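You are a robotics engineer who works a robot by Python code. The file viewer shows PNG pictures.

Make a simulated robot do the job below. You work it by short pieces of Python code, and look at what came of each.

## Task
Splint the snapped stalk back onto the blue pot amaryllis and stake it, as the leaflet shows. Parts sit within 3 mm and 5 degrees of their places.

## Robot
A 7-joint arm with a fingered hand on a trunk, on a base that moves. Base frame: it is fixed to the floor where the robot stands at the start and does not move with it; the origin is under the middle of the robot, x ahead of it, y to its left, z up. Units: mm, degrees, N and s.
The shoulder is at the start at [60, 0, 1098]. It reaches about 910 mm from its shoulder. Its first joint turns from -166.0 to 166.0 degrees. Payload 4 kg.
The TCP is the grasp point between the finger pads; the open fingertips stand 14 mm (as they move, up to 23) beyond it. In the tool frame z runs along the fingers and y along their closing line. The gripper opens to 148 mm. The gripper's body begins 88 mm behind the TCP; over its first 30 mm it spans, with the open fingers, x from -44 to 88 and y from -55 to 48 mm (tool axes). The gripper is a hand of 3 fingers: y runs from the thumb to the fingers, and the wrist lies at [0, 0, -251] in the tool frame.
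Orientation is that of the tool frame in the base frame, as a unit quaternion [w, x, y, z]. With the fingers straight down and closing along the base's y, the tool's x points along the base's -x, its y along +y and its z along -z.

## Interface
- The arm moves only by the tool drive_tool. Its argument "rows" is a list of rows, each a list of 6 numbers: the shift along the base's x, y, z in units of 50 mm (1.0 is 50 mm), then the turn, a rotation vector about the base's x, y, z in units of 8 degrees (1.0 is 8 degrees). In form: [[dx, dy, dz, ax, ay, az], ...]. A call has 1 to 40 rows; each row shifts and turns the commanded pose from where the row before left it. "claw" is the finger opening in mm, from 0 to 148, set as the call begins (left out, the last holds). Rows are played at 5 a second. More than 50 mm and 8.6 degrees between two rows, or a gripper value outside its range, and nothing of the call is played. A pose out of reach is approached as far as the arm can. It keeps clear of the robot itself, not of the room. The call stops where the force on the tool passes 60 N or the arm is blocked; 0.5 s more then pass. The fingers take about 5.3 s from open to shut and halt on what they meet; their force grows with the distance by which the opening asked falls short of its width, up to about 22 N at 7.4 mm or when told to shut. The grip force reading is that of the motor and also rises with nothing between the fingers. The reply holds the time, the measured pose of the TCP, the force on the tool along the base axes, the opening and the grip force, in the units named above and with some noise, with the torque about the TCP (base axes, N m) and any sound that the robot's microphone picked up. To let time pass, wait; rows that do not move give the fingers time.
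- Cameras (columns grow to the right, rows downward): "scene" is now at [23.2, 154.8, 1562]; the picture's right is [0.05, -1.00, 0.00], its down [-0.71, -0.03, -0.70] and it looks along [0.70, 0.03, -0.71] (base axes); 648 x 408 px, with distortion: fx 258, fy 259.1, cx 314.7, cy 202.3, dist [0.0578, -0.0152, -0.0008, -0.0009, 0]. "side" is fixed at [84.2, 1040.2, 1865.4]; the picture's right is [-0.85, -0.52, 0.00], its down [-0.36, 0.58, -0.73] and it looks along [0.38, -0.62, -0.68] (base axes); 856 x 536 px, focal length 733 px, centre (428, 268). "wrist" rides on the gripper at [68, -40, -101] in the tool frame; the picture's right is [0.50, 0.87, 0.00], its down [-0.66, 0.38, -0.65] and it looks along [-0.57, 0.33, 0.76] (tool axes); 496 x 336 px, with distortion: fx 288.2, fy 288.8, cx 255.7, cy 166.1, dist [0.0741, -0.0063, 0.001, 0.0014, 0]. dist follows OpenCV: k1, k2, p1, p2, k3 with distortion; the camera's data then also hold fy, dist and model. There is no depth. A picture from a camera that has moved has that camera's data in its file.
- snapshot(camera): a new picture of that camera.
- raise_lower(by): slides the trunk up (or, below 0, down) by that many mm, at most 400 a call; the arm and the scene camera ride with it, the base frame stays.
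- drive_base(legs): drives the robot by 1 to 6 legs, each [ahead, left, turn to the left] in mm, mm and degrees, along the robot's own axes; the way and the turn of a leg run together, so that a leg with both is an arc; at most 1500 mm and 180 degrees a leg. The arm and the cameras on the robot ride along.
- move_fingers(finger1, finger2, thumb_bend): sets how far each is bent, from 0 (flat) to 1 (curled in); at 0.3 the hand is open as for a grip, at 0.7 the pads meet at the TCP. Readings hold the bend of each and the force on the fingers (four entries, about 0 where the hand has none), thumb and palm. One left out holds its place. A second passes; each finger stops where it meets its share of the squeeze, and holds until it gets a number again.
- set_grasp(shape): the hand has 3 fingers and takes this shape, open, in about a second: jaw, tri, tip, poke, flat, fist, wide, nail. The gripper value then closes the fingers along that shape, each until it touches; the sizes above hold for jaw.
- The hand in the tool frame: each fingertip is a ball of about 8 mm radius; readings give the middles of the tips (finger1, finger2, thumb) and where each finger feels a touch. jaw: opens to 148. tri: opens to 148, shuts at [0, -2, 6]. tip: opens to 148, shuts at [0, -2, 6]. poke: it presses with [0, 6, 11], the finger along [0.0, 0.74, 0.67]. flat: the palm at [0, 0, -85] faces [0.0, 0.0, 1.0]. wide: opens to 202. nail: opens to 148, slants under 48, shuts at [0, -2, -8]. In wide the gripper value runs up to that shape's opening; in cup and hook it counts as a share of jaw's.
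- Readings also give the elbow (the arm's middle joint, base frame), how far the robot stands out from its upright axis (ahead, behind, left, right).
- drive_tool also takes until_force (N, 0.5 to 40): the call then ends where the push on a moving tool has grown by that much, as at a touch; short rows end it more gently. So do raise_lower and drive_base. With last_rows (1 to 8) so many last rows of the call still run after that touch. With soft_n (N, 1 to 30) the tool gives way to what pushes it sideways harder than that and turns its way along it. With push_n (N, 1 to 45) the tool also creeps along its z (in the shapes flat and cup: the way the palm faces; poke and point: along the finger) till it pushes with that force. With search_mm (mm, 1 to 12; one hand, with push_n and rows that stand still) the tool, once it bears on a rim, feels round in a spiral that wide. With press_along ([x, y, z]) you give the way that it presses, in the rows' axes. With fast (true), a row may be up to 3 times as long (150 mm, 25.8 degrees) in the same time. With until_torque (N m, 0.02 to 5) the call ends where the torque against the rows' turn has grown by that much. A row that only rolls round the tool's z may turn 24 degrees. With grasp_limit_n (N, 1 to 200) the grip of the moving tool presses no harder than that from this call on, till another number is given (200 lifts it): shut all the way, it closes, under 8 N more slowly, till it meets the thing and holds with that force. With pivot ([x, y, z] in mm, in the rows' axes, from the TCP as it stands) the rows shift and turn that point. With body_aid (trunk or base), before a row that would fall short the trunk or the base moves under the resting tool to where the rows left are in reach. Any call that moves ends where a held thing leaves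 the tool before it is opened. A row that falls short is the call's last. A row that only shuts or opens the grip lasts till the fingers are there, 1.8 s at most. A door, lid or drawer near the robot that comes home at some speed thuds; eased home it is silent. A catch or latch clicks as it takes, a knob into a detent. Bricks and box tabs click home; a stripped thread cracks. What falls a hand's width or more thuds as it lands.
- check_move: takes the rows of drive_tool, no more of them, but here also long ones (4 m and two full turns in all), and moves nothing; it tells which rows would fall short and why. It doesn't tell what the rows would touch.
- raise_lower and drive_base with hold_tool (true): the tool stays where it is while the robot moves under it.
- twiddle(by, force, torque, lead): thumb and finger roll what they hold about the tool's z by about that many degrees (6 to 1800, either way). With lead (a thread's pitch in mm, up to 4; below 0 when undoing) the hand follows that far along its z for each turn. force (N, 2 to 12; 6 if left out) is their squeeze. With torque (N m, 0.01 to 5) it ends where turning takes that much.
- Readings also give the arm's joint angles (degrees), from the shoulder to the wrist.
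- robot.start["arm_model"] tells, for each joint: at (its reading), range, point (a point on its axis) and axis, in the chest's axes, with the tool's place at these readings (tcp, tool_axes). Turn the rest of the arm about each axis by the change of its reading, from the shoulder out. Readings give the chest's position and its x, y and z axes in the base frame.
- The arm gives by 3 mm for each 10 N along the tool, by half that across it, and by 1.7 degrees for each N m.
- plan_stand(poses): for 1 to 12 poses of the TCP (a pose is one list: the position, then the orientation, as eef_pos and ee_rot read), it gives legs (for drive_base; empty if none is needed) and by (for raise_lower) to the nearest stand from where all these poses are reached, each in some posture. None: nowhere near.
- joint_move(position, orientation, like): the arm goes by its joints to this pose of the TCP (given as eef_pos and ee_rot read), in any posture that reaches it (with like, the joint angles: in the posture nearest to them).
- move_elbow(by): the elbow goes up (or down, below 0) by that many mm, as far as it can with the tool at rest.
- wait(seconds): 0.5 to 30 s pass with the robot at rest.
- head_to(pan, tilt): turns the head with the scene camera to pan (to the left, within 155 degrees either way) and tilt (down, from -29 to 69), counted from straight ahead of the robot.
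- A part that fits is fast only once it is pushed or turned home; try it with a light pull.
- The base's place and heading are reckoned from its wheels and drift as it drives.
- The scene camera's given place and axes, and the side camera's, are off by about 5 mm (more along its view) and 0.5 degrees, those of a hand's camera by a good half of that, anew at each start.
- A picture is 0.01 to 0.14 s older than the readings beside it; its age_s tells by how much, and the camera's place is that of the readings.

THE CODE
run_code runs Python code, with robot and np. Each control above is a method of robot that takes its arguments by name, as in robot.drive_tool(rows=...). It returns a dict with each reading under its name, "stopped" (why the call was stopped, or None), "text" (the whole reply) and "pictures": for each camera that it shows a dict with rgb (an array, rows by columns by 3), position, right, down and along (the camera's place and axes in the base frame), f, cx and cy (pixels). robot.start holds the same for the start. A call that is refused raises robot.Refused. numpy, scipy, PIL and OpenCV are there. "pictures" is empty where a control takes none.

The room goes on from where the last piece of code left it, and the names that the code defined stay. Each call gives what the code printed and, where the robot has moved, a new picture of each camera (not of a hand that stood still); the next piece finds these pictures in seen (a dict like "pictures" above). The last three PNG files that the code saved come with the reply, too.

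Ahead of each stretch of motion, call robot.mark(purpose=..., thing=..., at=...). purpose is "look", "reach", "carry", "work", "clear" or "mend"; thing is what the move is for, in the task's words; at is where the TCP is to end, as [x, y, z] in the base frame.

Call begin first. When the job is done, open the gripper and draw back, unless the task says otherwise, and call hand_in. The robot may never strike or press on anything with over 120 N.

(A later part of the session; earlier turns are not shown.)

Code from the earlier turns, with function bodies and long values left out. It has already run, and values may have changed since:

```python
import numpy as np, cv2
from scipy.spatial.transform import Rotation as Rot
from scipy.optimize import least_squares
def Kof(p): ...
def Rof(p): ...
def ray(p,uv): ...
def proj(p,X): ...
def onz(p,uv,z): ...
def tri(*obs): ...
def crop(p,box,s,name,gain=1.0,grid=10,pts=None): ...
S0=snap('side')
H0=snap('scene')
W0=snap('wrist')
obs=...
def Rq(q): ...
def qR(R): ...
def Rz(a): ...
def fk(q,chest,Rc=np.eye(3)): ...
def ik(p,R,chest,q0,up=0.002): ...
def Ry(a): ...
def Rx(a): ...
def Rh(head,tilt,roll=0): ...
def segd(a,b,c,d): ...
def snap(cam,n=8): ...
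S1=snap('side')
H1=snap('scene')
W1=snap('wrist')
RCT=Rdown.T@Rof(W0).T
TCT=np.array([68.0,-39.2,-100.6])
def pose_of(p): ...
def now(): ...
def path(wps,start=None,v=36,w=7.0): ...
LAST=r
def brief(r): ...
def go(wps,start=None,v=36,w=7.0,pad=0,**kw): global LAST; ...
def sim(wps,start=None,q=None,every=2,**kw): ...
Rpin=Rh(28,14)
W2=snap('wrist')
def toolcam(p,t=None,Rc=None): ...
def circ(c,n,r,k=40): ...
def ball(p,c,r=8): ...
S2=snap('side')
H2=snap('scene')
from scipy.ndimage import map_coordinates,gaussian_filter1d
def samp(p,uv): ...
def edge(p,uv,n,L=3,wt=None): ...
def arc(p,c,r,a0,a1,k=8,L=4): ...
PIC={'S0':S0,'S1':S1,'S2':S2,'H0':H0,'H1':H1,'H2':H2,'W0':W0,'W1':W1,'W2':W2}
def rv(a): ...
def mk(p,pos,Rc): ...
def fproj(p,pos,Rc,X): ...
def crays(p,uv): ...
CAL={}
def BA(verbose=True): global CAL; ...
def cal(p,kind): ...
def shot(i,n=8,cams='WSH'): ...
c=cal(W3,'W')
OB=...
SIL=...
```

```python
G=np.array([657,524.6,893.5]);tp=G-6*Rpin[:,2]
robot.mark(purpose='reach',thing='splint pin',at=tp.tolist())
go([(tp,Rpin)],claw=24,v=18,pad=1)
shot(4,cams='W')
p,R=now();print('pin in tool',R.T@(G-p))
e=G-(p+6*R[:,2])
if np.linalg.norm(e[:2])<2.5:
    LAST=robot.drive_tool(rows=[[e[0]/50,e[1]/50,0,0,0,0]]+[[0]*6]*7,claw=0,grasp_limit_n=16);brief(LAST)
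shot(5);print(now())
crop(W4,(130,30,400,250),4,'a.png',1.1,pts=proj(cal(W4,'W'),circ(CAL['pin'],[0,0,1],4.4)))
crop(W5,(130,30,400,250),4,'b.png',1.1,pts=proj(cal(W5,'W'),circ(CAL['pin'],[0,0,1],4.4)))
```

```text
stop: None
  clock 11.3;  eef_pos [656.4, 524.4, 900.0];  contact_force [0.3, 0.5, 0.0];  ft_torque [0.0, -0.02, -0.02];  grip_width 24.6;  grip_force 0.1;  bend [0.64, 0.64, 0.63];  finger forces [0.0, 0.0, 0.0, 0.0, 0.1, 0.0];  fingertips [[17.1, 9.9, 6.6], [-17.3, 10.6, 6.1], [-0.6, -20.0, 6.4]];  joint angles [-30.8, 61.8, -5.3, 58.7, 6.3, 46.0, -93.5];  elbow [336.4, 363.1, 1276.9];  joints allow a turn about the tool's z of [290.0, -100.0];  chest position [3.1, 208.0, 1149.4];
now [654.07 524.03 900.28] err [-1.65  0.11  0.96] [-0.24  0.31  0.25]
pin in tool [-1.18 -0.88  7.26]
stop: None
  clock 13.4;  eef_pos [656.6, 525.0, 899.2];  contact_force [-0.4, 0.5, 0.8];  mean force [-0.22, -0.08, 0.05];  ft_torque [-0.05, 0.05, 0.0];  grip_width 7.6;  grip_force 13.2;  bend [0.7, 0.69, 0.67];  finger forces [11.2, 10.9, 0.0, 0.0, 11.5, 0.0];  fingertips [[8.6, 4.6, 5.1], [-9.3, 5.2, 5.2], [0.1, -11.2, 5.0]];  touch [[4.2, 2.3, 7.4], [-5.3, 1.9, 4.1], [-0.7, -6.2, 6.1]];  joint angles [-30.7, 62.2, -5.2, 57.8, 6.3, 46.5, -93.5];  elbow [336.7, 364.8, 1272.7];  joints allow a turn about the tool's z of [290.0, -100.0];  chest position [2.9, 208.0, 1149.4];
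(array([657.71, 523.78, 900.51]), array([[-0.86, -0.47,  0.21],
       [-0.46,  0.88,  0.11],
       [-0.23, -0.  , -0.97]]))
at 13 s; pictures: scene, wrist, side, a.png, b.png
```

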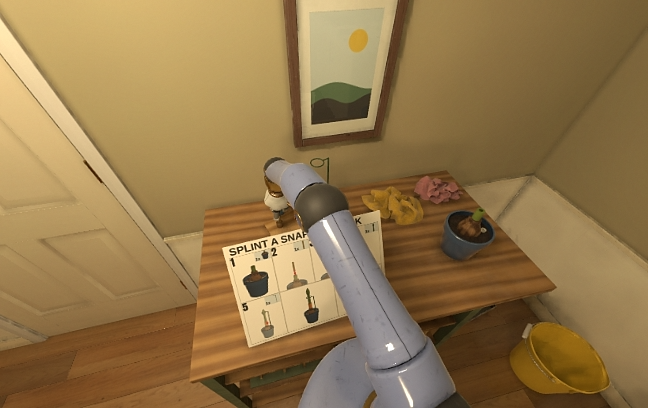

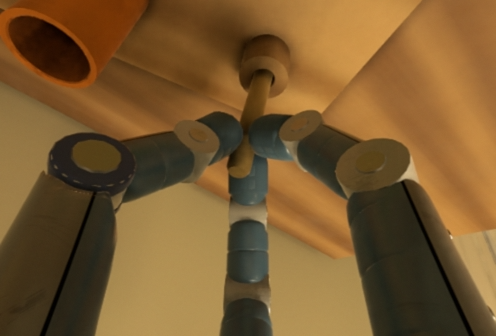

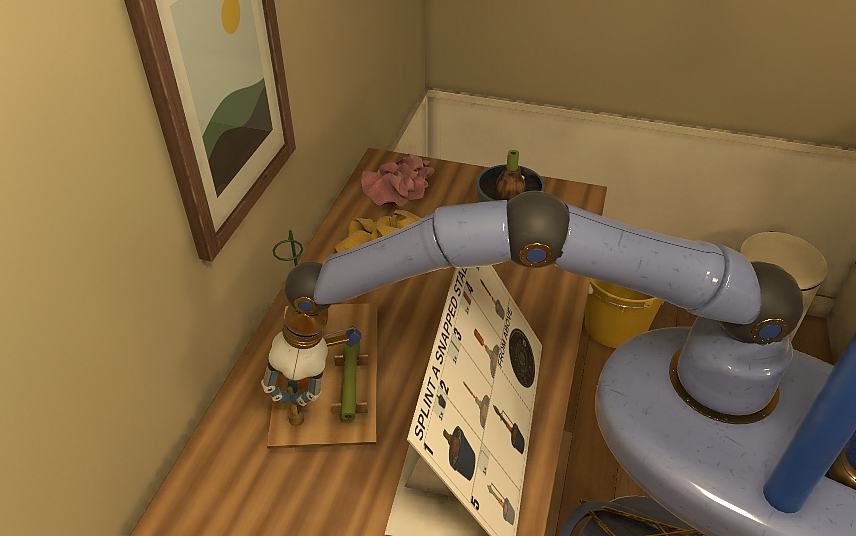

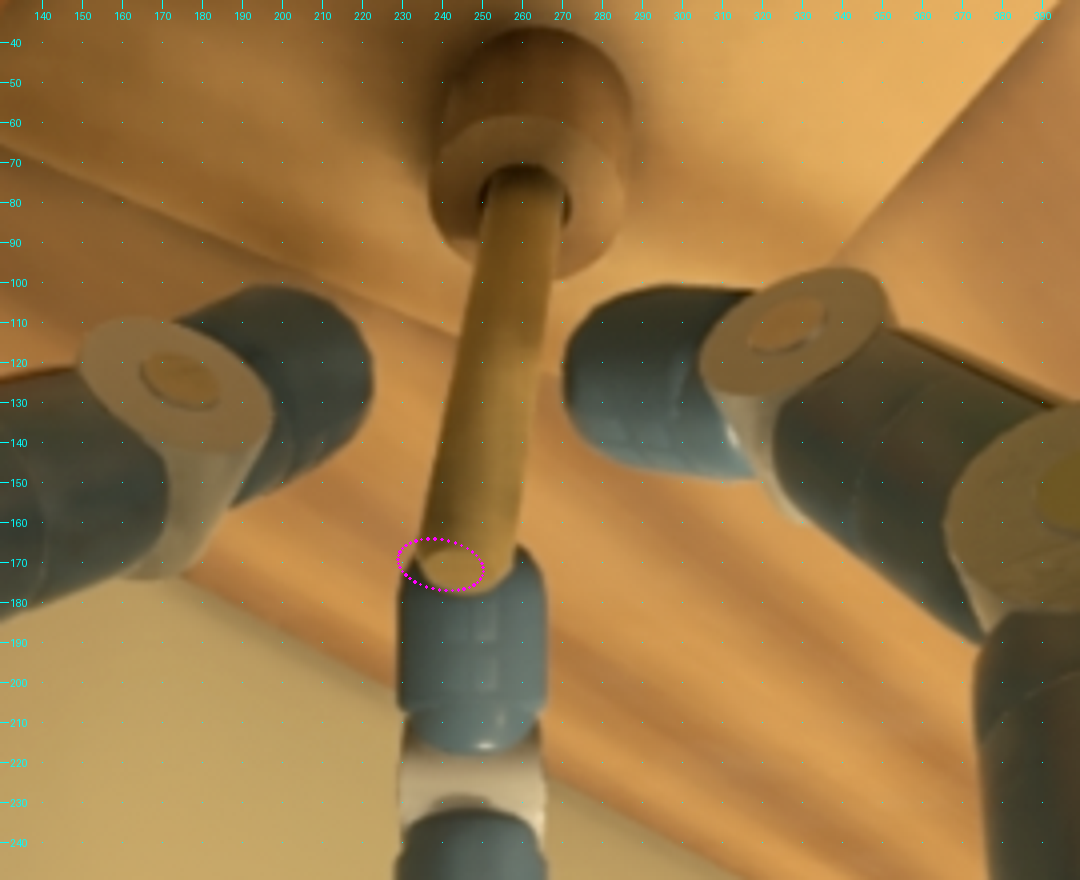

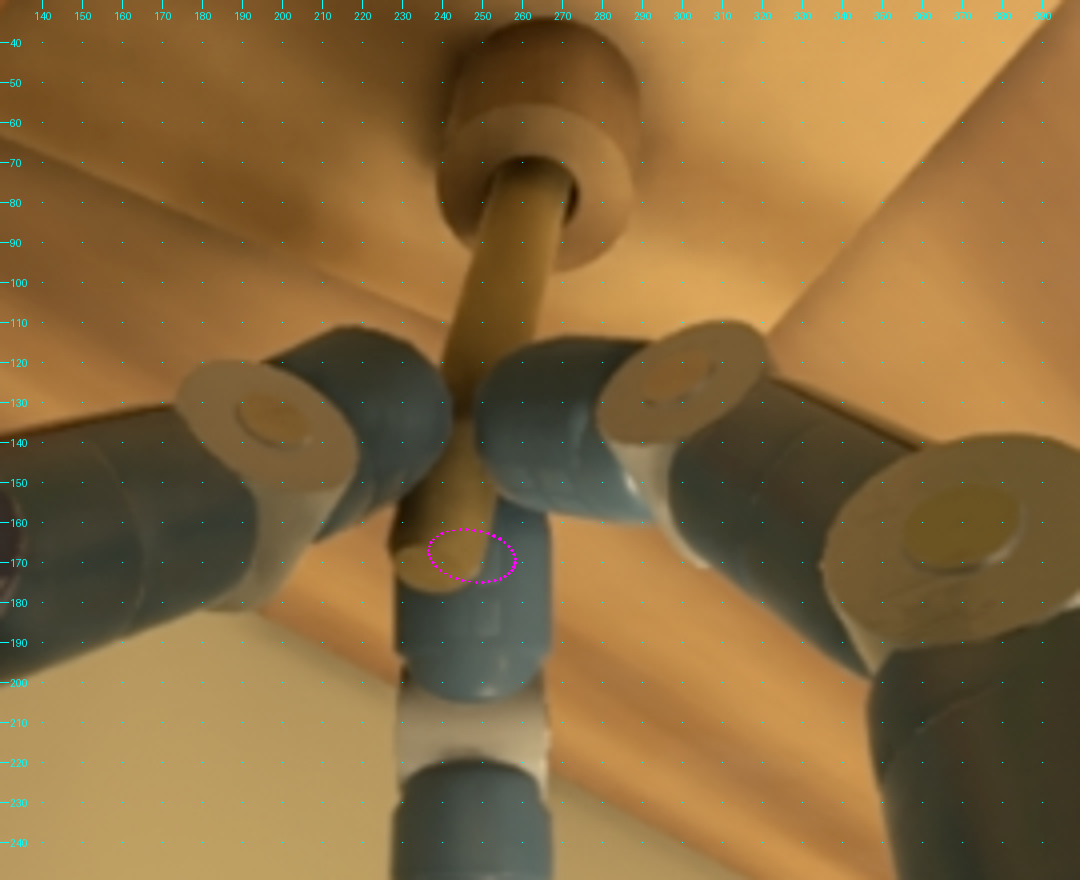

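```python
pw=LAST['pictures']['wrist'];R=Rq(LAST['ee_rot']);print(R.T@(pw['position']-LAST['eef_pos']),np.degrees(Rot.from_matrix(pose_of(pw)[1]@R.T).as_rotvec()),pose_of(pw)[0],pose_of(seen['wrist'])[0],now()[0])
# rebuild the commanded poses
c=pose_of(W1);HIST=[];cm={1:c}
for i,(a,tgt) in enumerate([(W1,[648,520,1030]),(W2,[655.5,523.6,945]),(W3,tp)]):
    p,R=pose_of(a);c=(c[0]+np.array(tgt)-p,Rpin@R.T@c[1]);cm[i+2]=c
cm[5]=(c[0]+[e[0],e[1],0],c[1])
W2['eef']=np.array([649.3,518.8,1028.2]);W2['q']=[0.118,-0.243,0.962,0.029];W1['eef']=np.array([331.7,84.1,1279.7]);W1['q']=[0,0.002,1,0]
def dpose(m,c): return np.r_[m[0]-c[0],np.degrees(Rot.from_matrix(m[1]@c[1].T).as_rotvec())]
for i in range(1,6):
    w=globals()['W%d'%i];a=dpose(pose_of(w),cm[i]);b=dpose((w['eef'],Rq(w['q'])),cm[i]);print(i,cm[i][0],a,b)
    if i>1:HIST+=[a,b]
print(np.mean(HIST,0),np.std(HIST,0))
```

```text
Traceback (most recent call last):
  File "code17", line 2, in <module>
    pw=LAST['pictures']['wrist'];R=Rq(LAST['ee_rot']);print(R.T@(pw['position']-LAST['eef_pos']),np.degrees(Rot.from_matrix(pose_of(pw)[1]@R.T).as_rotvec()),pose_of(pw)[0],pose_of(seen['wrist'])[0],now()[0])
       ~~~~~~~~~~~~~~~~^^^^^^^^^
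KeyError: 'wrist'
at 13 s; pictures: none, as the robot has not moved
```

```python
print(pose_of(seen['wrist'])[0],now()[0])
c=pose_of(W1);HIST=[];cm={1:c}
for i,(a,tgt) in enumerate([(W1,[648,520,1030]),(W2,[655.5,523.6,945]),(W3,tp)]):
    p,R=pose_of(a);c=(c[0]+np.array(tgt)-p,Rpin@R.T@c[1]);cm[i+2]=c
cm[5]=(c[0]+[e[0],e[1],0],c[1])
W2['eef']=np.array([649.3,518.8,1028.2]);W2['q']=[0.118,-0.243,0.962,0.029];W1['eef']=np.array([331.7,84.1,1279.7]);W1['q']=[0,0.002,1,0]
def dpose(m,c): return np.r_[m[0]-c[0],np.degrees(Rot.from_matrix(m[1]@c[1].T).as_rotvec())]
for i in range(1,6):
    w=globals()['W%d'%i];a=dpose(pose_of(w),cm[i]);b=dpose((w['eef'],Rq(w['q'])),cm[i]);print(i,cm[i][0],a,b)
    if i>1:HIST+=[a,b]
print(np.mean(HIST,0),np.std(HIST,0))
```

```text
[657.71 523.78 900.51] [657.71 523.78 900.51]
1 [ 332.49   84.38 1279.82] [0. 0. 0. 0. 0. 0.] [-0.79 -0.28 -0.12  0.1  -0.1   0.15]
2 [ 648.  520. 1030.] [ 1.9  -2.46 -0.94 -0.22  0.17  0.23] [ 1.3  -1.2  -1.8  -0.1  -0.01  0.34]
3 [653.6  526.06 945.94] [ 1.14 -1.4  -0.65  0.11 -0.11 -0.07] [ 0.6  -0.06 -0.44  0.15 -0.07  0.13]
4 [654.58 525.32 899.97] [-0.52 -1.29  0.31 -0.13  0.21  0.17] [ 1.82 -0.92  0.03 -0.07  0.23  0.25]
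5 [656.27 525.23 899.97] [ 1.44 -1.45  0.54 -0.11  0.3   0.19] [ 0.33 -0.23 -0.77 -0.07  0.23  0.25]
[ 1.   -1.13 -0.47 -0.05  0.12  0.19] [0.77 0.7  0.7  0.12 0.14 0.11]
at 13 s; pictures: none, as the robot has not moved
```

```python
off=np.mean(HIST,0);CMD=(cm[5][0]+[1.0,-0.8,-0.6],rv(off[3:])@cm[5][1])
for i in range(2,6): globals()['W%d'%i]['pose']=(cm[i][0]+[1.0,-0.8,-0.6],rv(off[3:])@cm[i][1])
CAL['wt']=CAL['wt']+TCT-np.array([68.3,-39.6,-100.9]);TCT=np.array([68.3,-39.6,-100.9])
def pose_of(p):
    if 'pose' in p: return p['pose']
    R=Rof(p).T@RCT.T; return p['position']-R@TCT,R
HIST=[]
def logres():
    a=dpose(now(),CMD);b=dpose((np.array(LAST['eef_pos']),Rq(LAST['ee_rot'])),CMD);HIST.extend([a,b]);print('CMD',CMD[0],'res',a,b)
def drive(rows,**kw):
    global LAST,CMD
    LAST=robot.drive_tool(rows=[[float(x) for x in r] for r in rows],**kw)
    p,R=CMD
    for r in rows: p=p+50*np.array(r[:3]);R=rv(8*np.array(r[3:]))@R
    CMD=(p,R);brief(LAST)
    if LAST['stopped']:
        n=now();print('planned',p);CMD=((n[0]+LAST['eef_pos'])/2,Rot.from_matrix([n[1],Rq(LAST['ee_rot'])]).mean().as_matrix());HIST.clear()
    logres();return LAST
def go(wps,v=36,w=7.0,pad=0,**kw):
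    rows,pp,rr=path(wps,CMD,v,w);rows+= [[0]*6]*pad
    for i in range(0,len(rows),40):
        if drive(rows[i:i+40],**kw)['stopped']:break
    return LAST
def recenter():
    global CMD
    m=np.mean(HIST,0);CMD=(CMD[0]+m[:3],rv(m[3:])@CMD[1]);HIST[:]=[h-m for h in HIST];print('recentered by',m,len(HIST))
def shot(i,n=8,cams='WSH'):
    for k,c in [('W','wrist'),('S','side'),('H','scene')]:
        if k in cams:
            p=snap(c,n);p['tips']=np.array(LAST['fingertips'])
            if k=='W':p['pose']=CMD
            globals()[k+str(i)]=p
Rpot=Rz(-60)@CMD[1]
wp=[(CMD[0]+[0,0,45],None),([652,495,1085],Rz(-3)@CMD[1]),([640,230,1165],Rz(-26)@CMD[1]),([592,-85,1150],Rpot),([583,-117,1122],Rpot)]
sim(wp)
```

```text
0 [658. 524. 900.] [-28.  63.  -0.  57.   0.  47. -90.] 0.0 elb [ 342.  356. 1272.] leaf: fore 125 hand 186 cam 173 | ring hand 173 cam 186
2 [657. 524. 935.] [-28.  60.  -0.  57.   0.  50. -90.] 0.0 elb [ 335.  353. 1289.] leaf: fore 149 hand 194 cam 156 | ring hand 171 cam 175
4 [ 656.  519. 1004.] [-28.  54.  -0.  55.   0.  57. -90.] 0.0 elb [ 322.  344. 1319.] leaf: fore 197 hand 207 cam 140 | ring hand 164 cam 175
6 [ 653.  502. 1072.] [-27.  48.  -0.  54.  -0.  64. -89.] 0.0 elb [ 310.  331. 1346.] leaf: fore 245 hand 214 cam 150 | ring hand 150 cam 200
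8 [ 649.  452. 1117.] [-23.  42.  -0.  58.  -0.  67. -89.] 0.0 elb [ 294.  305. 1377.] leaf: fore 283 hand 206 cam 161 | ring hand 132 cam 232
10 [ 647.  386. 1141.] [-17.  36.  -0.  64.  -0.  67. -89.] 0.0 elb [ 279.  275. 1402.] leaf: fore 305 hand 189 cam 164 | ring hand 133 cam 265
12 [ 644.  318. 1156.] [-11.  32.  -0.  68.  -0.  67. -89.] 0.0 elb [ 267.  247. 1417.] leaf: fore 320 hand 171 cam 168 | ring hand 162 cam 302
14 [ 641.  249. 1164.] [ -4.  29.  -0.  71.  -0.  67. -90.] 0.0 elb [ 258.  222. 1426.] leaf: fore 327 hand 152 cam 171 | ring hand 208 cam 341
16 [ 636.  180. 1165.] [  3.  28.  -0.  73.  -0.  66. -89.] 0.0 elb [ 252.  199. 1430.] leaf: fore 327 hand 146 cam 183 | ring hand 263 cam 377
18 [ 627.  111. 1163.] [  9.  28.  -0.  73.  -1.  66. -87.] 0.0 elb [ 249.  177. 1431.] leaf: fore 335 hand 167 cam 206 | ring hand 324 cam 417
20 [ 617.   42. 1161.] [ 16.  29.  -0.  72.  -1.  66. -84.] 0.0 elb [ 250.  154. 1427.] leaf: fore 349 hand 209 cam 238 | ring hand 389 cam 457
22 [ 604.  -26. 1156.] [ 23.  31.  -0.  68.  -2.  67. -83.] 0.0 elb [ 253.  128. 1418.] leaf: fore 367 hand 262 cam 278 | ring hand 454 cam 501
24 [ 590.  -93. 1147.] [ 30.  35.  -0.  64.  -1.  67. -88.] 0.0 elb [ 257.   98. 1405.] leaf: fore 385 hand 318 cam 327 | ring hand 519 cam 553
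26 [ 583. -117. 1122.] [ 32.  37.  -0.  66.   0.  64. -90.] 0.0 elb [ 258.   86. 1398.] leaf: fore 383 hand 335 cam 339 | ring hand 540 cam 568
26 every row is in reach
fingertips at the last pose, as now bent (base frame): [[579.0, -108.0, 1115.0], [593.0, -117.0, 1119.0], [577.0, -126.0, 1117.0]]
at 13 s; pictures: scene, wrist, side
```

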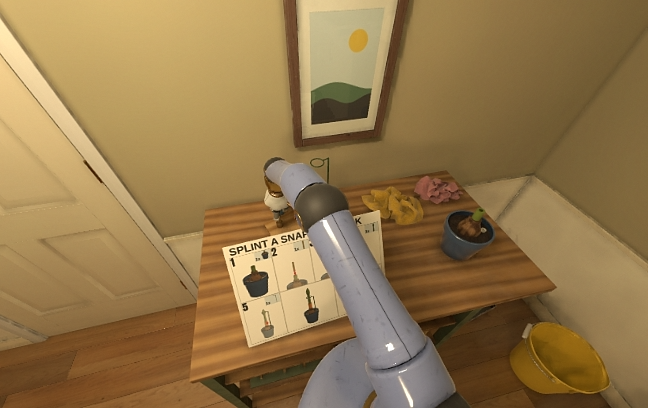

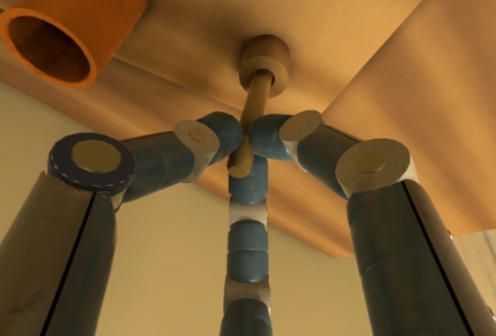

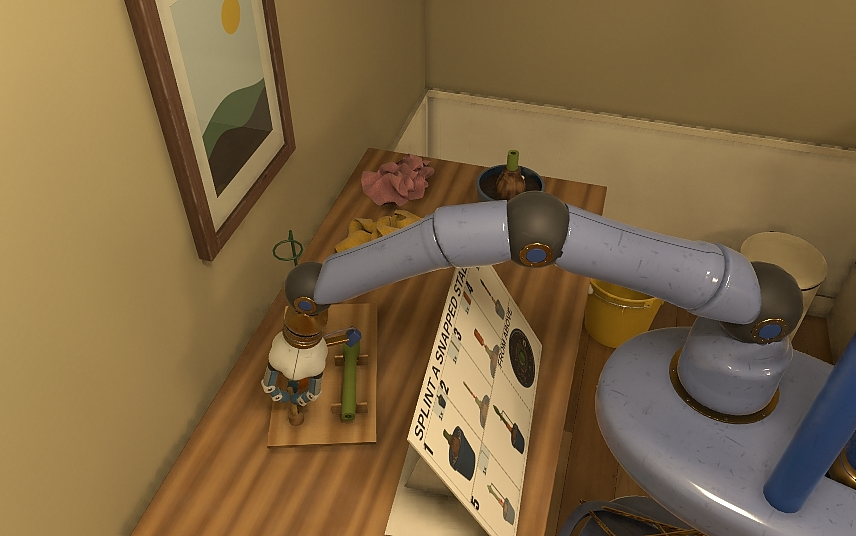

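```python
robot.mark(purpose='carry',thing='splint pin',at=[583,-117,1055])
go([wp[0]],v=20)
shot(6)
crop(W6,(130,0,400,220),4,'a.png',1.2)
crop(S6,(240,330,350,440),8,'b.png',1.2)
crop(H6,(250,175,310,235),12,'c.png',1.2)
```

```text
stop: None
  clock 14.9;  eef_pos [657.3, 525.2, 944.7];  contact_force [-0.5, 0.0, -0.5];  ft_torque [-0.01, 0.01, -0.02];  grip_width 8.3;  grip_force 15.5;  bend [0.7, 0.7, 0.67];  finger forces [13.1, 13.6, 0.0, 0.0, 14.6, 0.1];  fingertips [[8.6, 4.7, 5.3], [-7.5, 5.0, 5.4], [0.1, -11.2, 5.0]];  touch [[4.3, 2.0, 6.8], [-5.1, 2.1, 4.0], [-0.3, -5.9, 4.4]];  joint angles [-31.6, 58.4, -7.2, 57.4, 7.9, 50.8, -94.2];  elbow [325.9, 363.6, 1294.1];  joints allow a turn about the tool's z of [290.0, -100.0];  chest position [3.5, 207.7, 1148.6];
CMD [657.27 524.43 944.37] res [ 0.22 -0.33  0.77  0.06  0.08 -0.15] [ 0.03  0.77  0.33 -0.02  0.11  0.06]
at 15 s; pictures: scene, wrist, side, a.png, b.png, c.png
```

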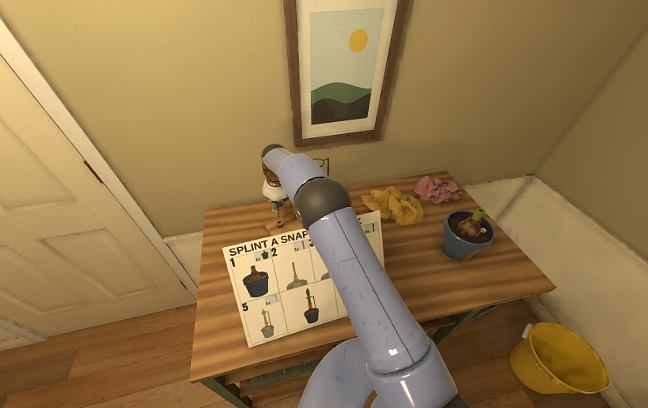

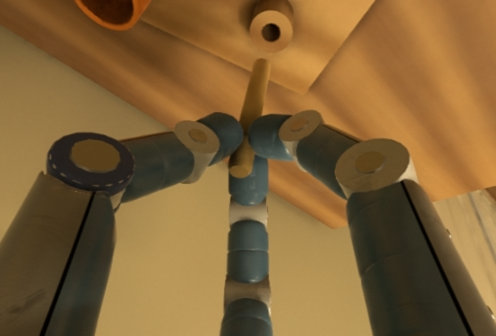

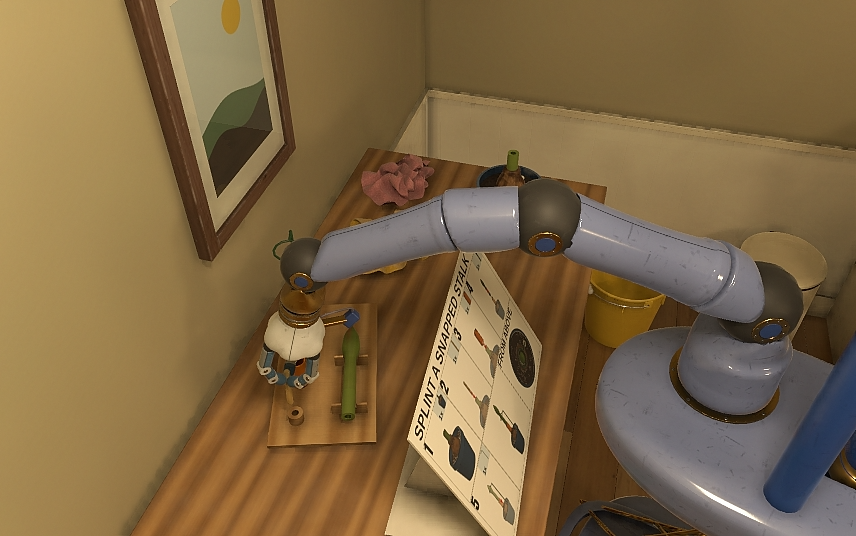

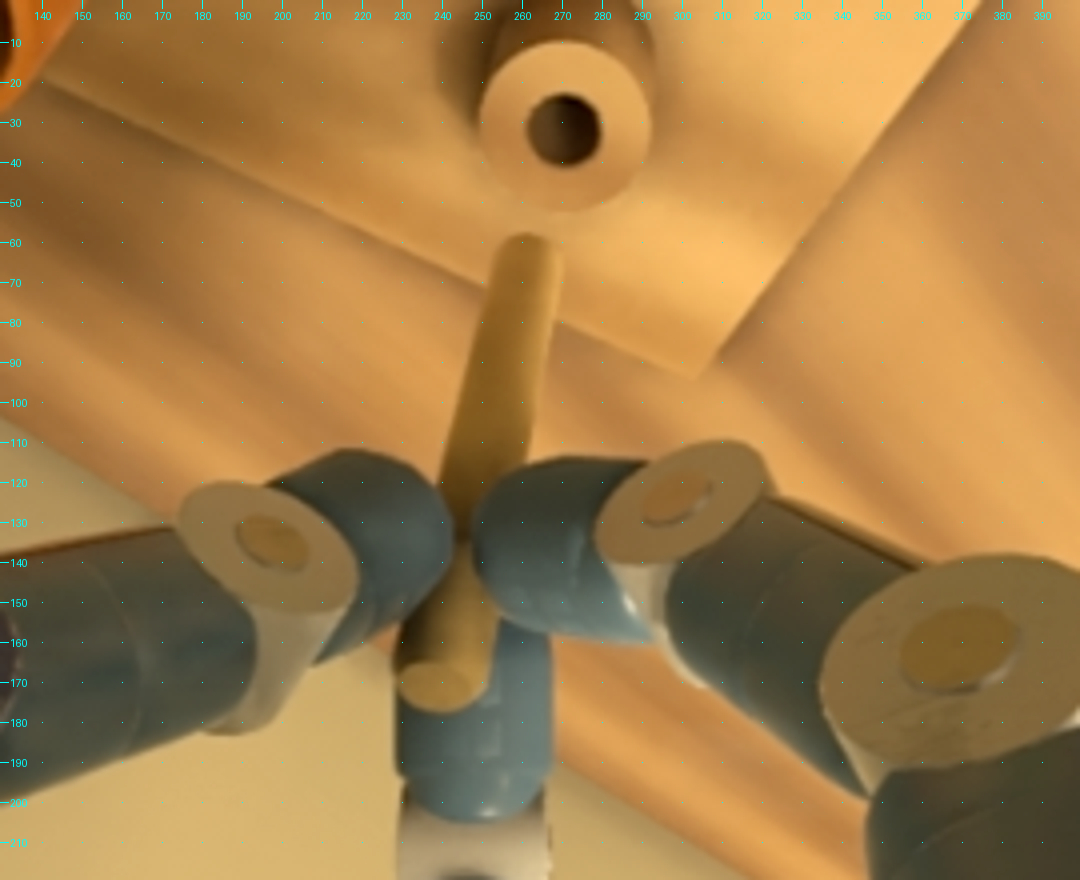

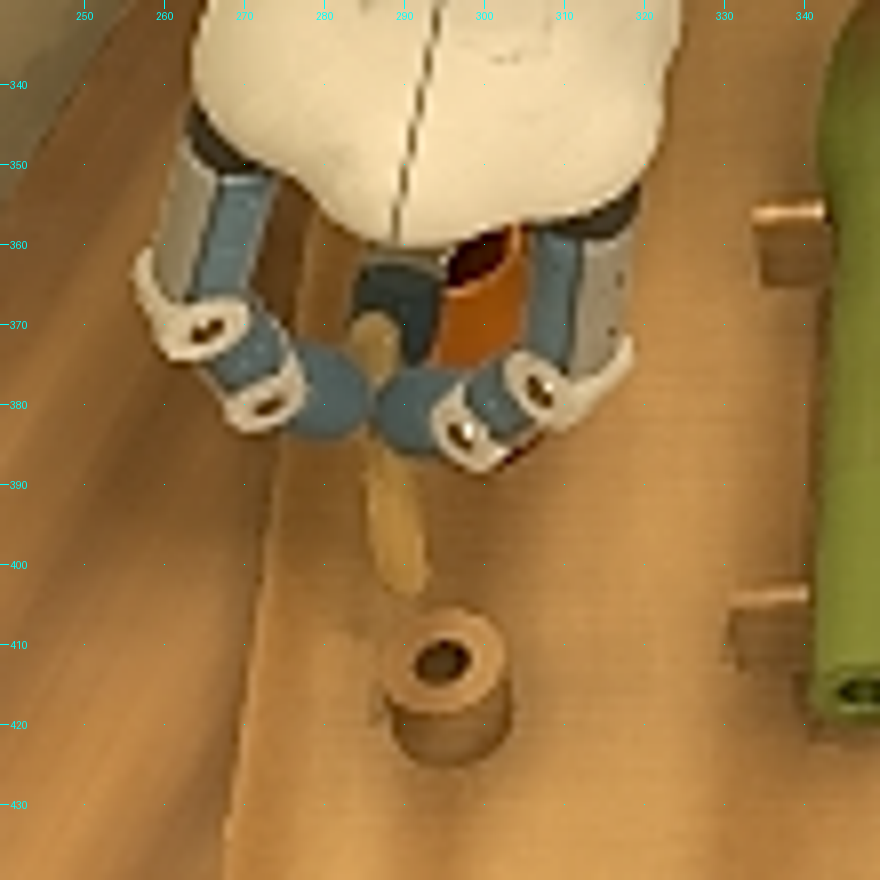

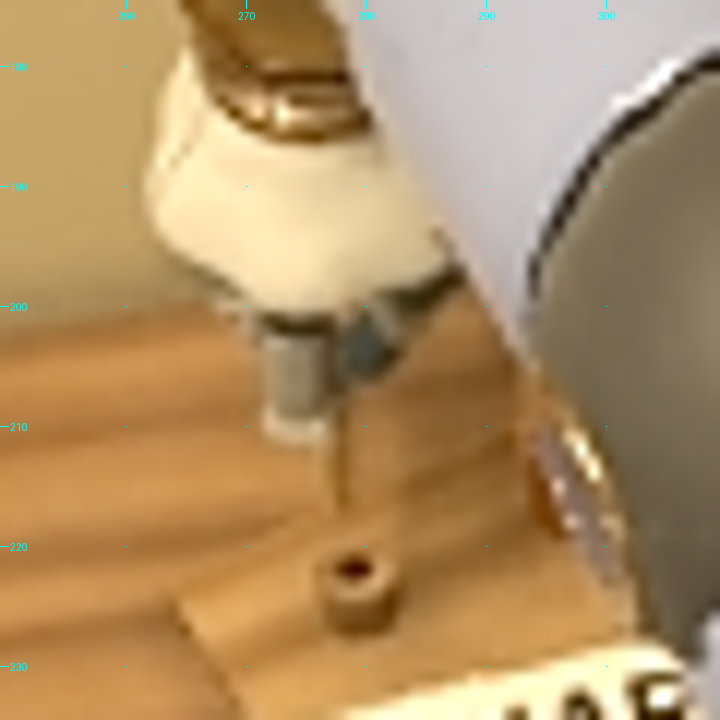

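```python
go(wp[1:],pad=1)
shot(7)
c=cal(W7,'W');crop(W7,(130,0,400,220),4,'a.png',1.2,pts=proj(c,circ(CAL['stump'],[0,0,1],11)))
crop(S7,(470,70,560,200),8,'b.png',1.2)
crop(H7,(450,155,540,245),11,'c.png',1.2)
```

```text
stop: None
  clock 20.3;  eef_pos [583.1, -116.3, 1123.1];  contact_force [0.7, -0.1, 0.1];  ft_torque [-0.02, 0.02, -0.02];  grip_width 8.3;  grip_force 15.8;  bend [0.7, 0.7, 0.67];  finger forces [12.6, 13.4, 0.0, 0.0, 15.3, 0.0];  fingertips [[8.6, 4.7, 5.3], [-8.9, 5.1, 5.7], [0.1, -11.2, 5.0]];  touch [[4.6, 1.3, 6.4], [-3.9, 1.9, 4.4], [-0.4, -7.0, 4.5]];  joint angles [17.0, 38.1, -26.4, 66.3, 19.0, 65.2, -100.8];  elbow [283.6, 123.5, 1395.0];  joints allow a turn about the tool's z of [290.0, -80.0];  chest position [3.8, 208.9, 1147.4];
CMD [ 583. -117. 1122.] res [ 0.17 -0.45  0.81 -0.15 -0.36 -0.1 ] [ 0.1   0.7   1.1  -0.09 -0.35 -0.05]
at 20 s; pictures: scene, wrist, side, a.png, b.png, c.png
```

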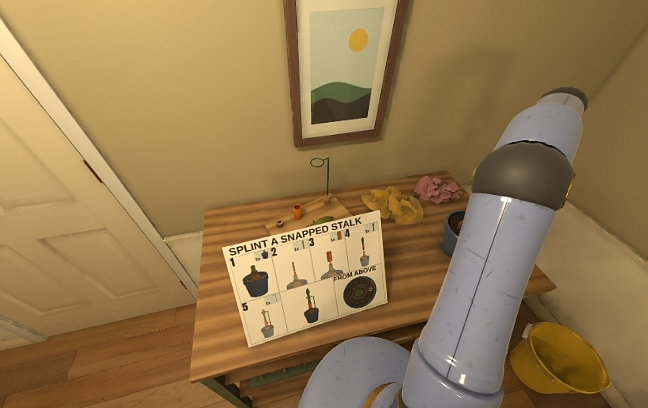

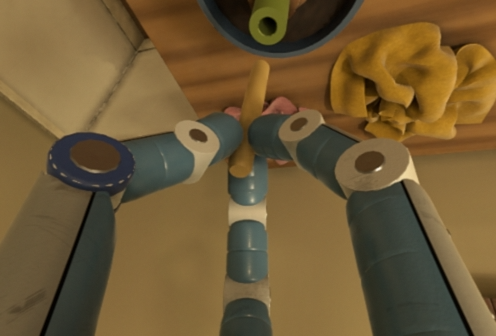

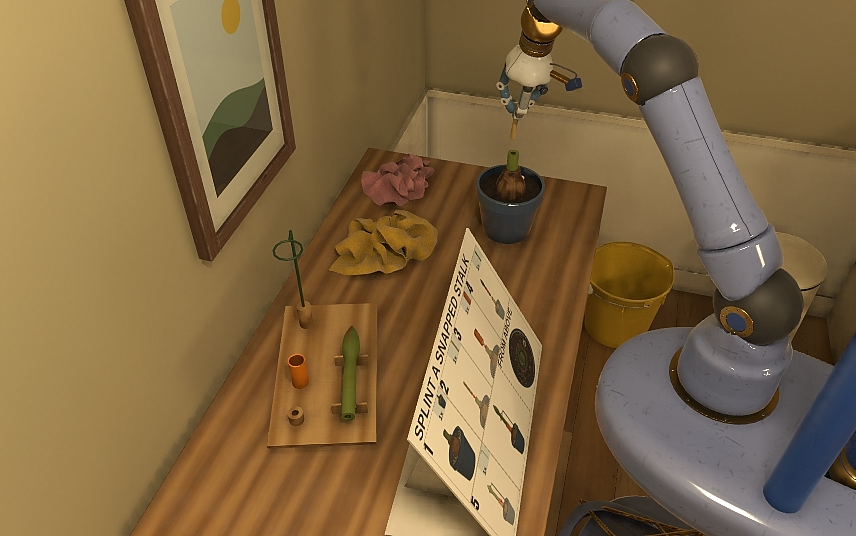

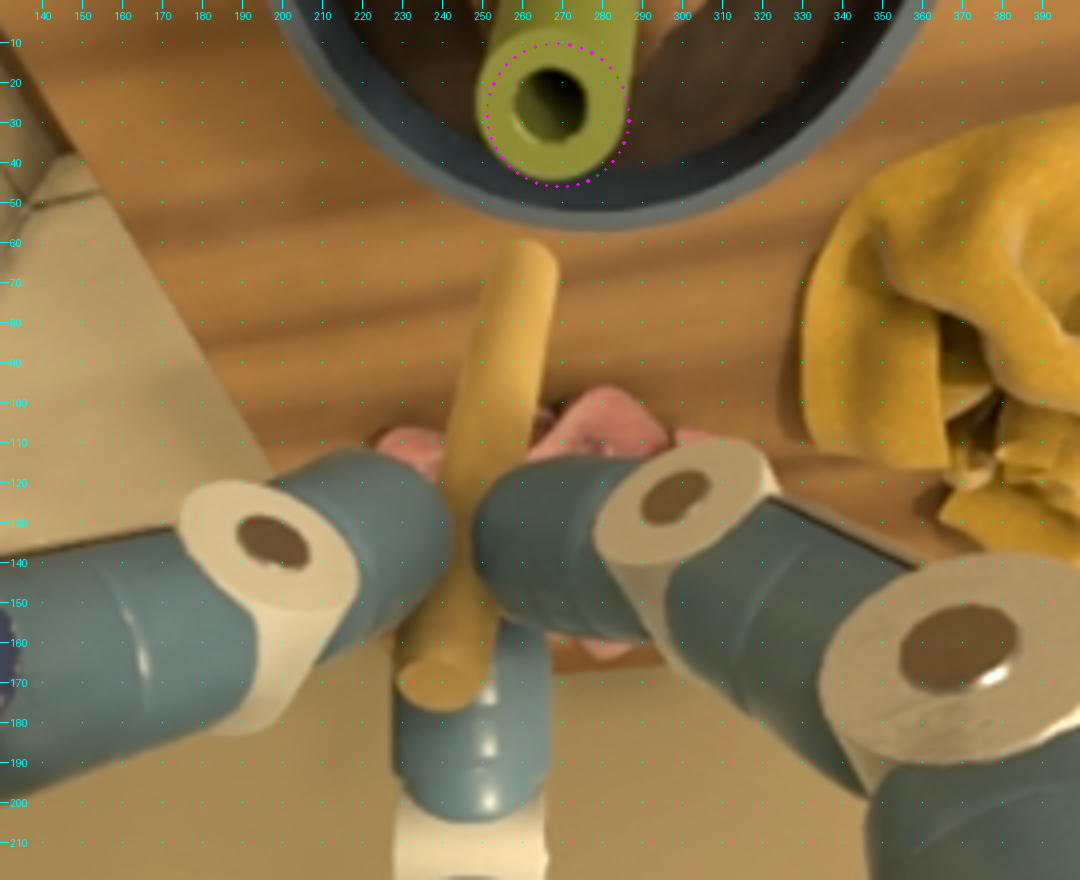

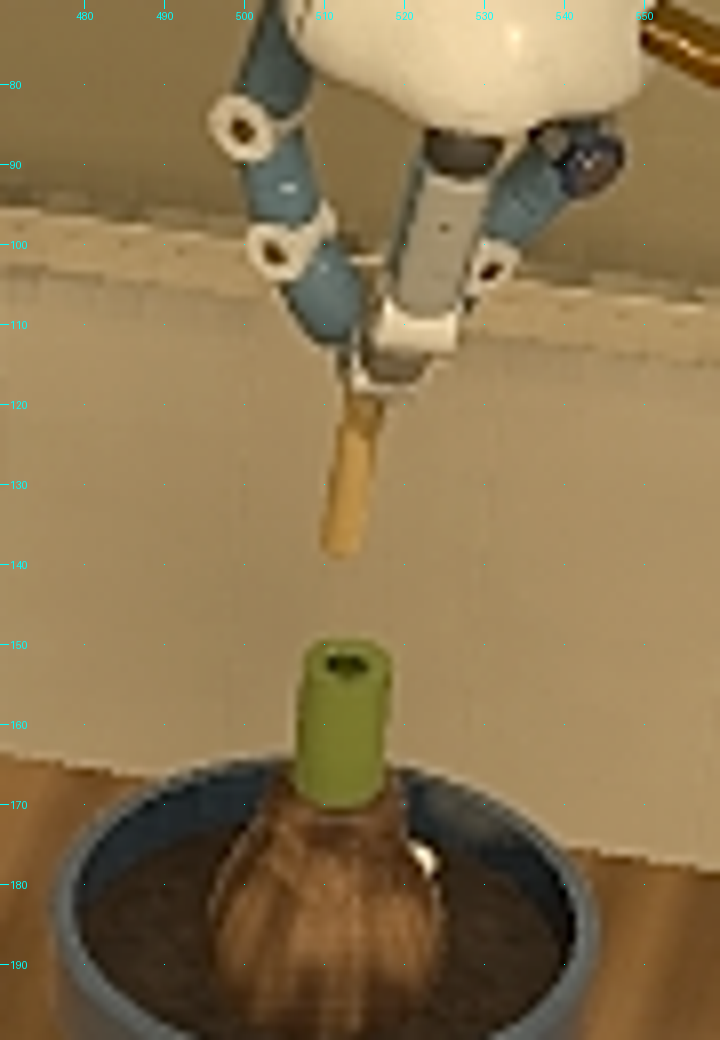

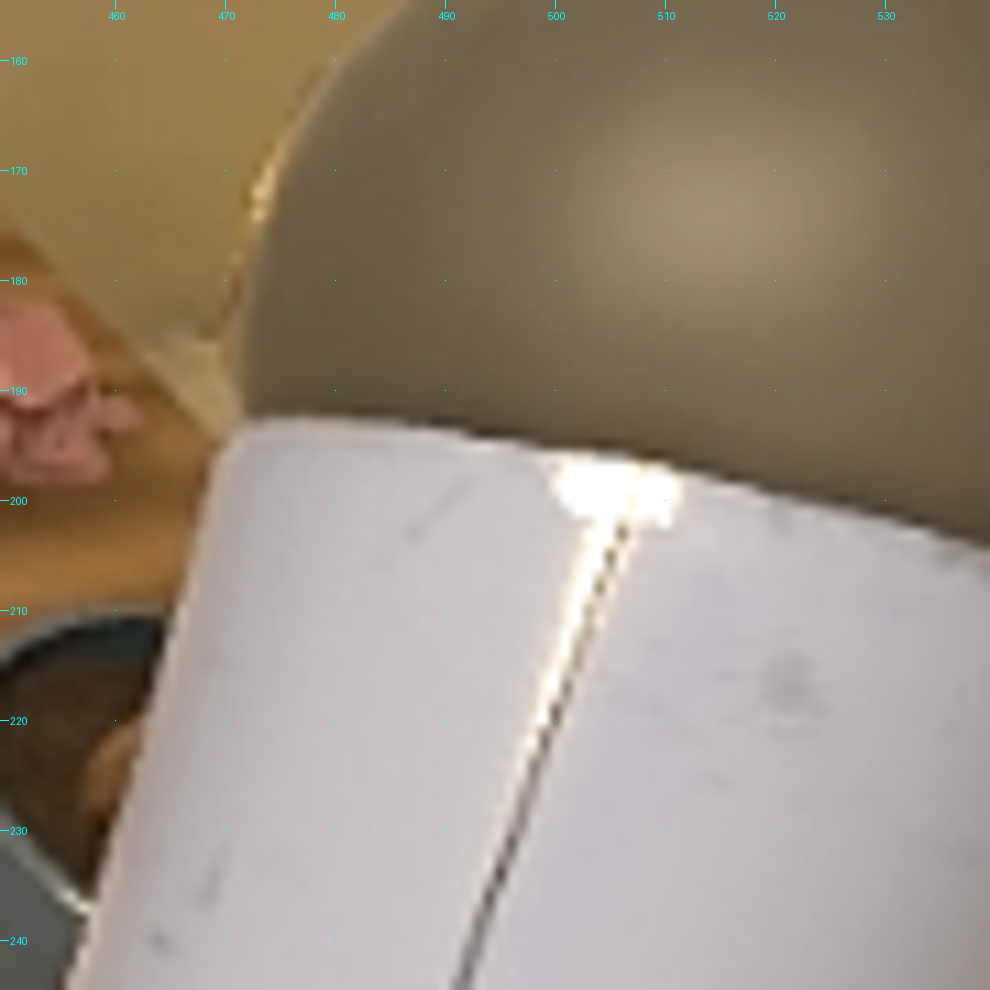

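```python
def wrays(c,uv): return crays(c,uv)@Rof(c)
def fitcircle(c,cen,r,L=2.5,wt=None,sel=None,it=3,k=40,n=(0,0,1),thr=3):
    cen=np.array(cen,float);n=np.array(n,float)
    for _ in range(it):
        a=proj(c,circ(cen,n,r,k));t=np.roll(a,-1,0)-np.roll(a,1,0);nn=np.c_[t[:,1],-t[:,0]];nn*=np.sign(((a-a.mean(0))*nn).sum(1))[:,None]
        E=[edge(c,u,m,L,wt) for u,m in zip(a,nn) if sel is None or sel(u)];uv=np.array([e for e,g in E if g>thr])
        d=wrays(c,uv);X=c['position']+d*(((cen-c['position'])@n)/(d@n))[:,None]
        s=least_squares(lambda x:np.r_[np.linalg.norm(X-x[:3],axis=1)-x[3],10*(x[:3]-cen)@n],np.r_[cen,r],loss='cauchy',f_scale=.25);cen=s.x[:3];r=s.x[3];L=max(1.5,L*.7)
    return cen,r,proj(c,cen)[0],uv,np.median(np.abs(s.fun))
def cyledges(c,A,B,r,ts,L=2.5,wt=None,sides=(1,-1),thr=3):
    out=[];A=np.array(A,float);B=np.array(B,float);ax=(B-A)/np.linalg.norm(B-A)
    for t in ts:
        X=A+ax*t;m=np.cross(ax,X-c['position']);m/=np.linalg.norm(m)
        for s in sides:
            u=proj(c,[X+s*r*m,X+s*r*m+ax,X]);tt=u[1]-u[0];n=np.array([tt[1],-tt[0]]);n*=np.sign(n@(u[0]-u[2]))
            e,g=edge(c,u[0],n,L,wt)
            if g>thr: out.append(e)
    return np.array(out)
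def fitcyl(views,A,B,r,pa=50,pb=50,it=3):
    A0=np.array(A,float);B0=np.array(B,float);A=A0.copy();B=B0.copy();ax=(B-A)/np.linalg.norm(B-A);e1=np.cross(ax,[.3,.9,.1]);e1/=np.linalg.norm(e1);E=np.array([e1,np.cross(ax,e1)]);rs=[r]*len(views)
    for i in range(it):
        uvs=[cyledges(v['c'],A,B,rr,v['ts'],max(1.3,v.get('L',2.5)*.7**i),v.get('wt'),v.get('sides',(1,-1))) for v,rr in zip(views,rs)];ds=[wrays(v['c'],u) for v,u in zip(views,uvs)]
        def f(x):
            a=A0+x[:2]@E;b=B0+x[2:4]@E;res=[x[:2]/pa,x[2:4]/pb,(x[4:]-r)/1.0]
            for v,d,rr in zip(views,ds,x[4:]):
                n=np.cross(d,b-a);n/=np.linalg.norm(n,axis=1)[:,None];o=v['c']['position'];res.append((np.abs(n@(a-o))-rr)/(np.linalg.norm((a+b)/2-o)/v['c']['f'])/0.25)
            return np.concatenate(res)
        s=least_squares(f,np.r_[E@(A-A0),E@(B-B0),rs],loss='soft_l1');A=A0+s.x[:2]@E;B=B0+s.x[2:4]@E;rs=s.x[4:]
    return A,B,rs,uvs
c=cal(W7,'W');h=fitcircle(c,onz(c,(267,25.5),1020.6),5.6);print('hole',h[:3],h[4])
o=fitcircle(c,h[0],11.7,sel=lambda u:u[1]>22);print('outer',o[:3],o[4])
c6=cal(W6,'W');ph=fitcircle(c6,onz(c6,(270.4,31.9),846),5.6);print(ph[:3])
c5=cal(W5,'W');si=fitcircle(c5,onz(c5,(48,45),887.6),12.5,L=5);print('sleeve in',si[:3],si[4])
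c4=cal(W4,'W');si4=fitcircle(c4,si[0],12.5,L=5);print('sleeve in',si4[:3],si4[4])
so=fitcircle(c5,si[0],15,L=3,sel=lambda u:u[1]>u[0]*.7+10);print('sleeve out',so[:3],so[4])
PIC.update(W4=W4,W5=W5,W6=W6,W7=W7,S6=S6)
OB=[o_ for o_ in OB if o_[0]!='pinhold']+[('pinhold','W6',tuple(ph[2]),.3),('pinhold','S6',(294.7,412.0),.3),('pinhold','H1',(279.0,221.8),.4),('trayD','W6',(302.8,94),.6),('stump','W7',tuple(h[2]),.3),('sleeve','W5',tuple(si[2]),.5),('sleeve','W4',tuple(si4[2]),.5),('pin','W4',(245.5,171.7),.7)]
BA(['wt','wr','st','sr','pin','pinhold','sleeve','trayD','stump','socket','eW7','eW6','eW5','eW4'])
crop(W5,(0,0,160,110),7,'b.png',1.2,pts=np.vstack([si[3],so[3]]))
cw=cal(W7,'W');cs=cal(S7,'S')
A=CMD[0]+CMD[1]@[0,-.7,5.3];B=A+[1,0,-66]
A,B,rs,uvs=fitcyl([dict(c=cw,ts=np.arange(20,58,2.),L=4),dict(c=cs,ts=np.arange(30,60,2.),L=2,wt=(0,0,1))],A,B,5,pa=.4)
print(A,B,rs,'tilt',np.degrees((B-A)/66))
hw=onz(cw,h[2],CAL['stump'][2]);print('hole by wrist',hw)
sa,sb,sr_,suv=fitcyl([dict(c=cs,ts=np.arange(3,25,2.),L=2,wt=(0,0,1))],hw,hw-[0,0,30],11.7,pa=2,pb=2);print('stump by side',sa,sb,sr_)
crop(W7,(220,0,300,190),6,'a.png',1.2,pts=np.vstack([uvs[0],h[3],o[3],proj(cw,circ(B,B-A,4.2))]))
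crop(S7,(490,100,540,180),12,'c.png',1.2,pts=np.vstack([uvs[1],suv[0],proj(cs,[B,hw])]))
```

```text
hole (array([ 582.37, -118.75, 1020.6 ]), np.float64(5.621076629440034), array([267.34,  26.  ])) 0.0666047776350922
outer (array([ 582.6, -118.9, 1020.6]), np.float64(11.569344510787493), array([267.11,  26.37])) 0.031856741448447856
(array([657.64, 526.07, 846.  ]), np.float64(5.689187279788482), array([270.51,  32.37]))
sleeve in (array([699.99, 458.15, 887.6 ]), np.float64(13.422635912388545), array([47.82, 48.45])) 0.1575906722612217
sleeve in (array([699.96, 458.96, 887.6 ]), np.float64(13.462957293016201), array([47.53, 52.13])) 0.16607696195852029
sleeve out (array([696.94, 456.99, 887.6 ]), np.float64(16.65134346164518), array([48.81, 41.8 ])) 0.05685271294503558
res trayD H1 [-0.72 -1.44]
res tabFL W3 [-0.95  1.11]
sil W0 1 [-0.26 -0.1  -0.31  2.39 -0.14 -0.08  0.47 -0.32]
sil S1 0 [ 0.43  0.35 -0.21 -0.85 -0.45  0.44]
sil S2 0 [ 0.76  0.18  1.23  0.88  0.16 -0.53]
sil S2 2 [-0.36  0.11 -0.89 -0.44  0.22 -0.01]
sil W3 1 [-1.19 -0.85 -0.56 -0.49  0.04  0.78  1.08  1.11]
sil S3 1 [-1.37 -0.14  0.28  0.79  1.92 -1.31]
sil S3 0 [-1.47  0.38  2.89  0.33  0.45 -0.26]
sil S3 2 [ 2.87 -0.11 -0.18 -0.59 -0.27 -0.87]
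wt [-1.27  4.99  7.27] +- [0.34 0.24 0.96]
wr [ 0.02 -0.3  -0.17] +- [0.09 0.1  0.07]
st [ 0.37 -4.29 -0.81] +- [2.48 2.5  2.23]
sr [ 0.03 -0.03 -0.31] +- [0.13 0.1  0.11]
eW4 [ 0.21 -0.35  0.06 -0.    0.   -0.  ] +- [0.39 0.36 0.39 0.08 0.08 0.08]
eW5 [ 0.08  0.41  0.11 -0.   -0.    0.01] +- [0.44 0.36 0.42 0.08 0.08 0.08]
eW6 [-0.32  0.15  0.01  0.01  0.02  0.01] +- [0.42 0.45 0.46 0.08 0.08 0.08]
eW7 [ 0.34  0.35  0.13  0.01 -0.01  0.  ] +- [0.53 0.51 0.5  0.08 0.08 0.08]
pin [656.32 525.81 907.18] +- [0.52 0.51 1.07]
pinhold [656.41 525.33 847.73] +- [0.63 0.49 1.31]
sleeve [701.41 458.49 886.58] +- [0.91 0.45 1.19]
socket [ 581.57 -165.12  930.55] +- [2.   0.96 2.6 ]
stump [ 583.06 -118.3  1019.63] +- [0.96 0.58 1.55]
trayD [665.5  591.18 826.92] +- [0.65 0.7  1.3 ]
[ 583.65 -118.94 1116.85] [ 589.28 -119.58 1050.92] [5.11 5.24] tilt [  4.89  -0.56 -57.23]
hole by wrist [ 582.58 -118.71 1019.63]
stump by side [ 582.84 -118.6  1019.63] [ 583.66 -118.29  989.63] [11.54]
at 20 s; pictures: b.png, a.png, c.png
```

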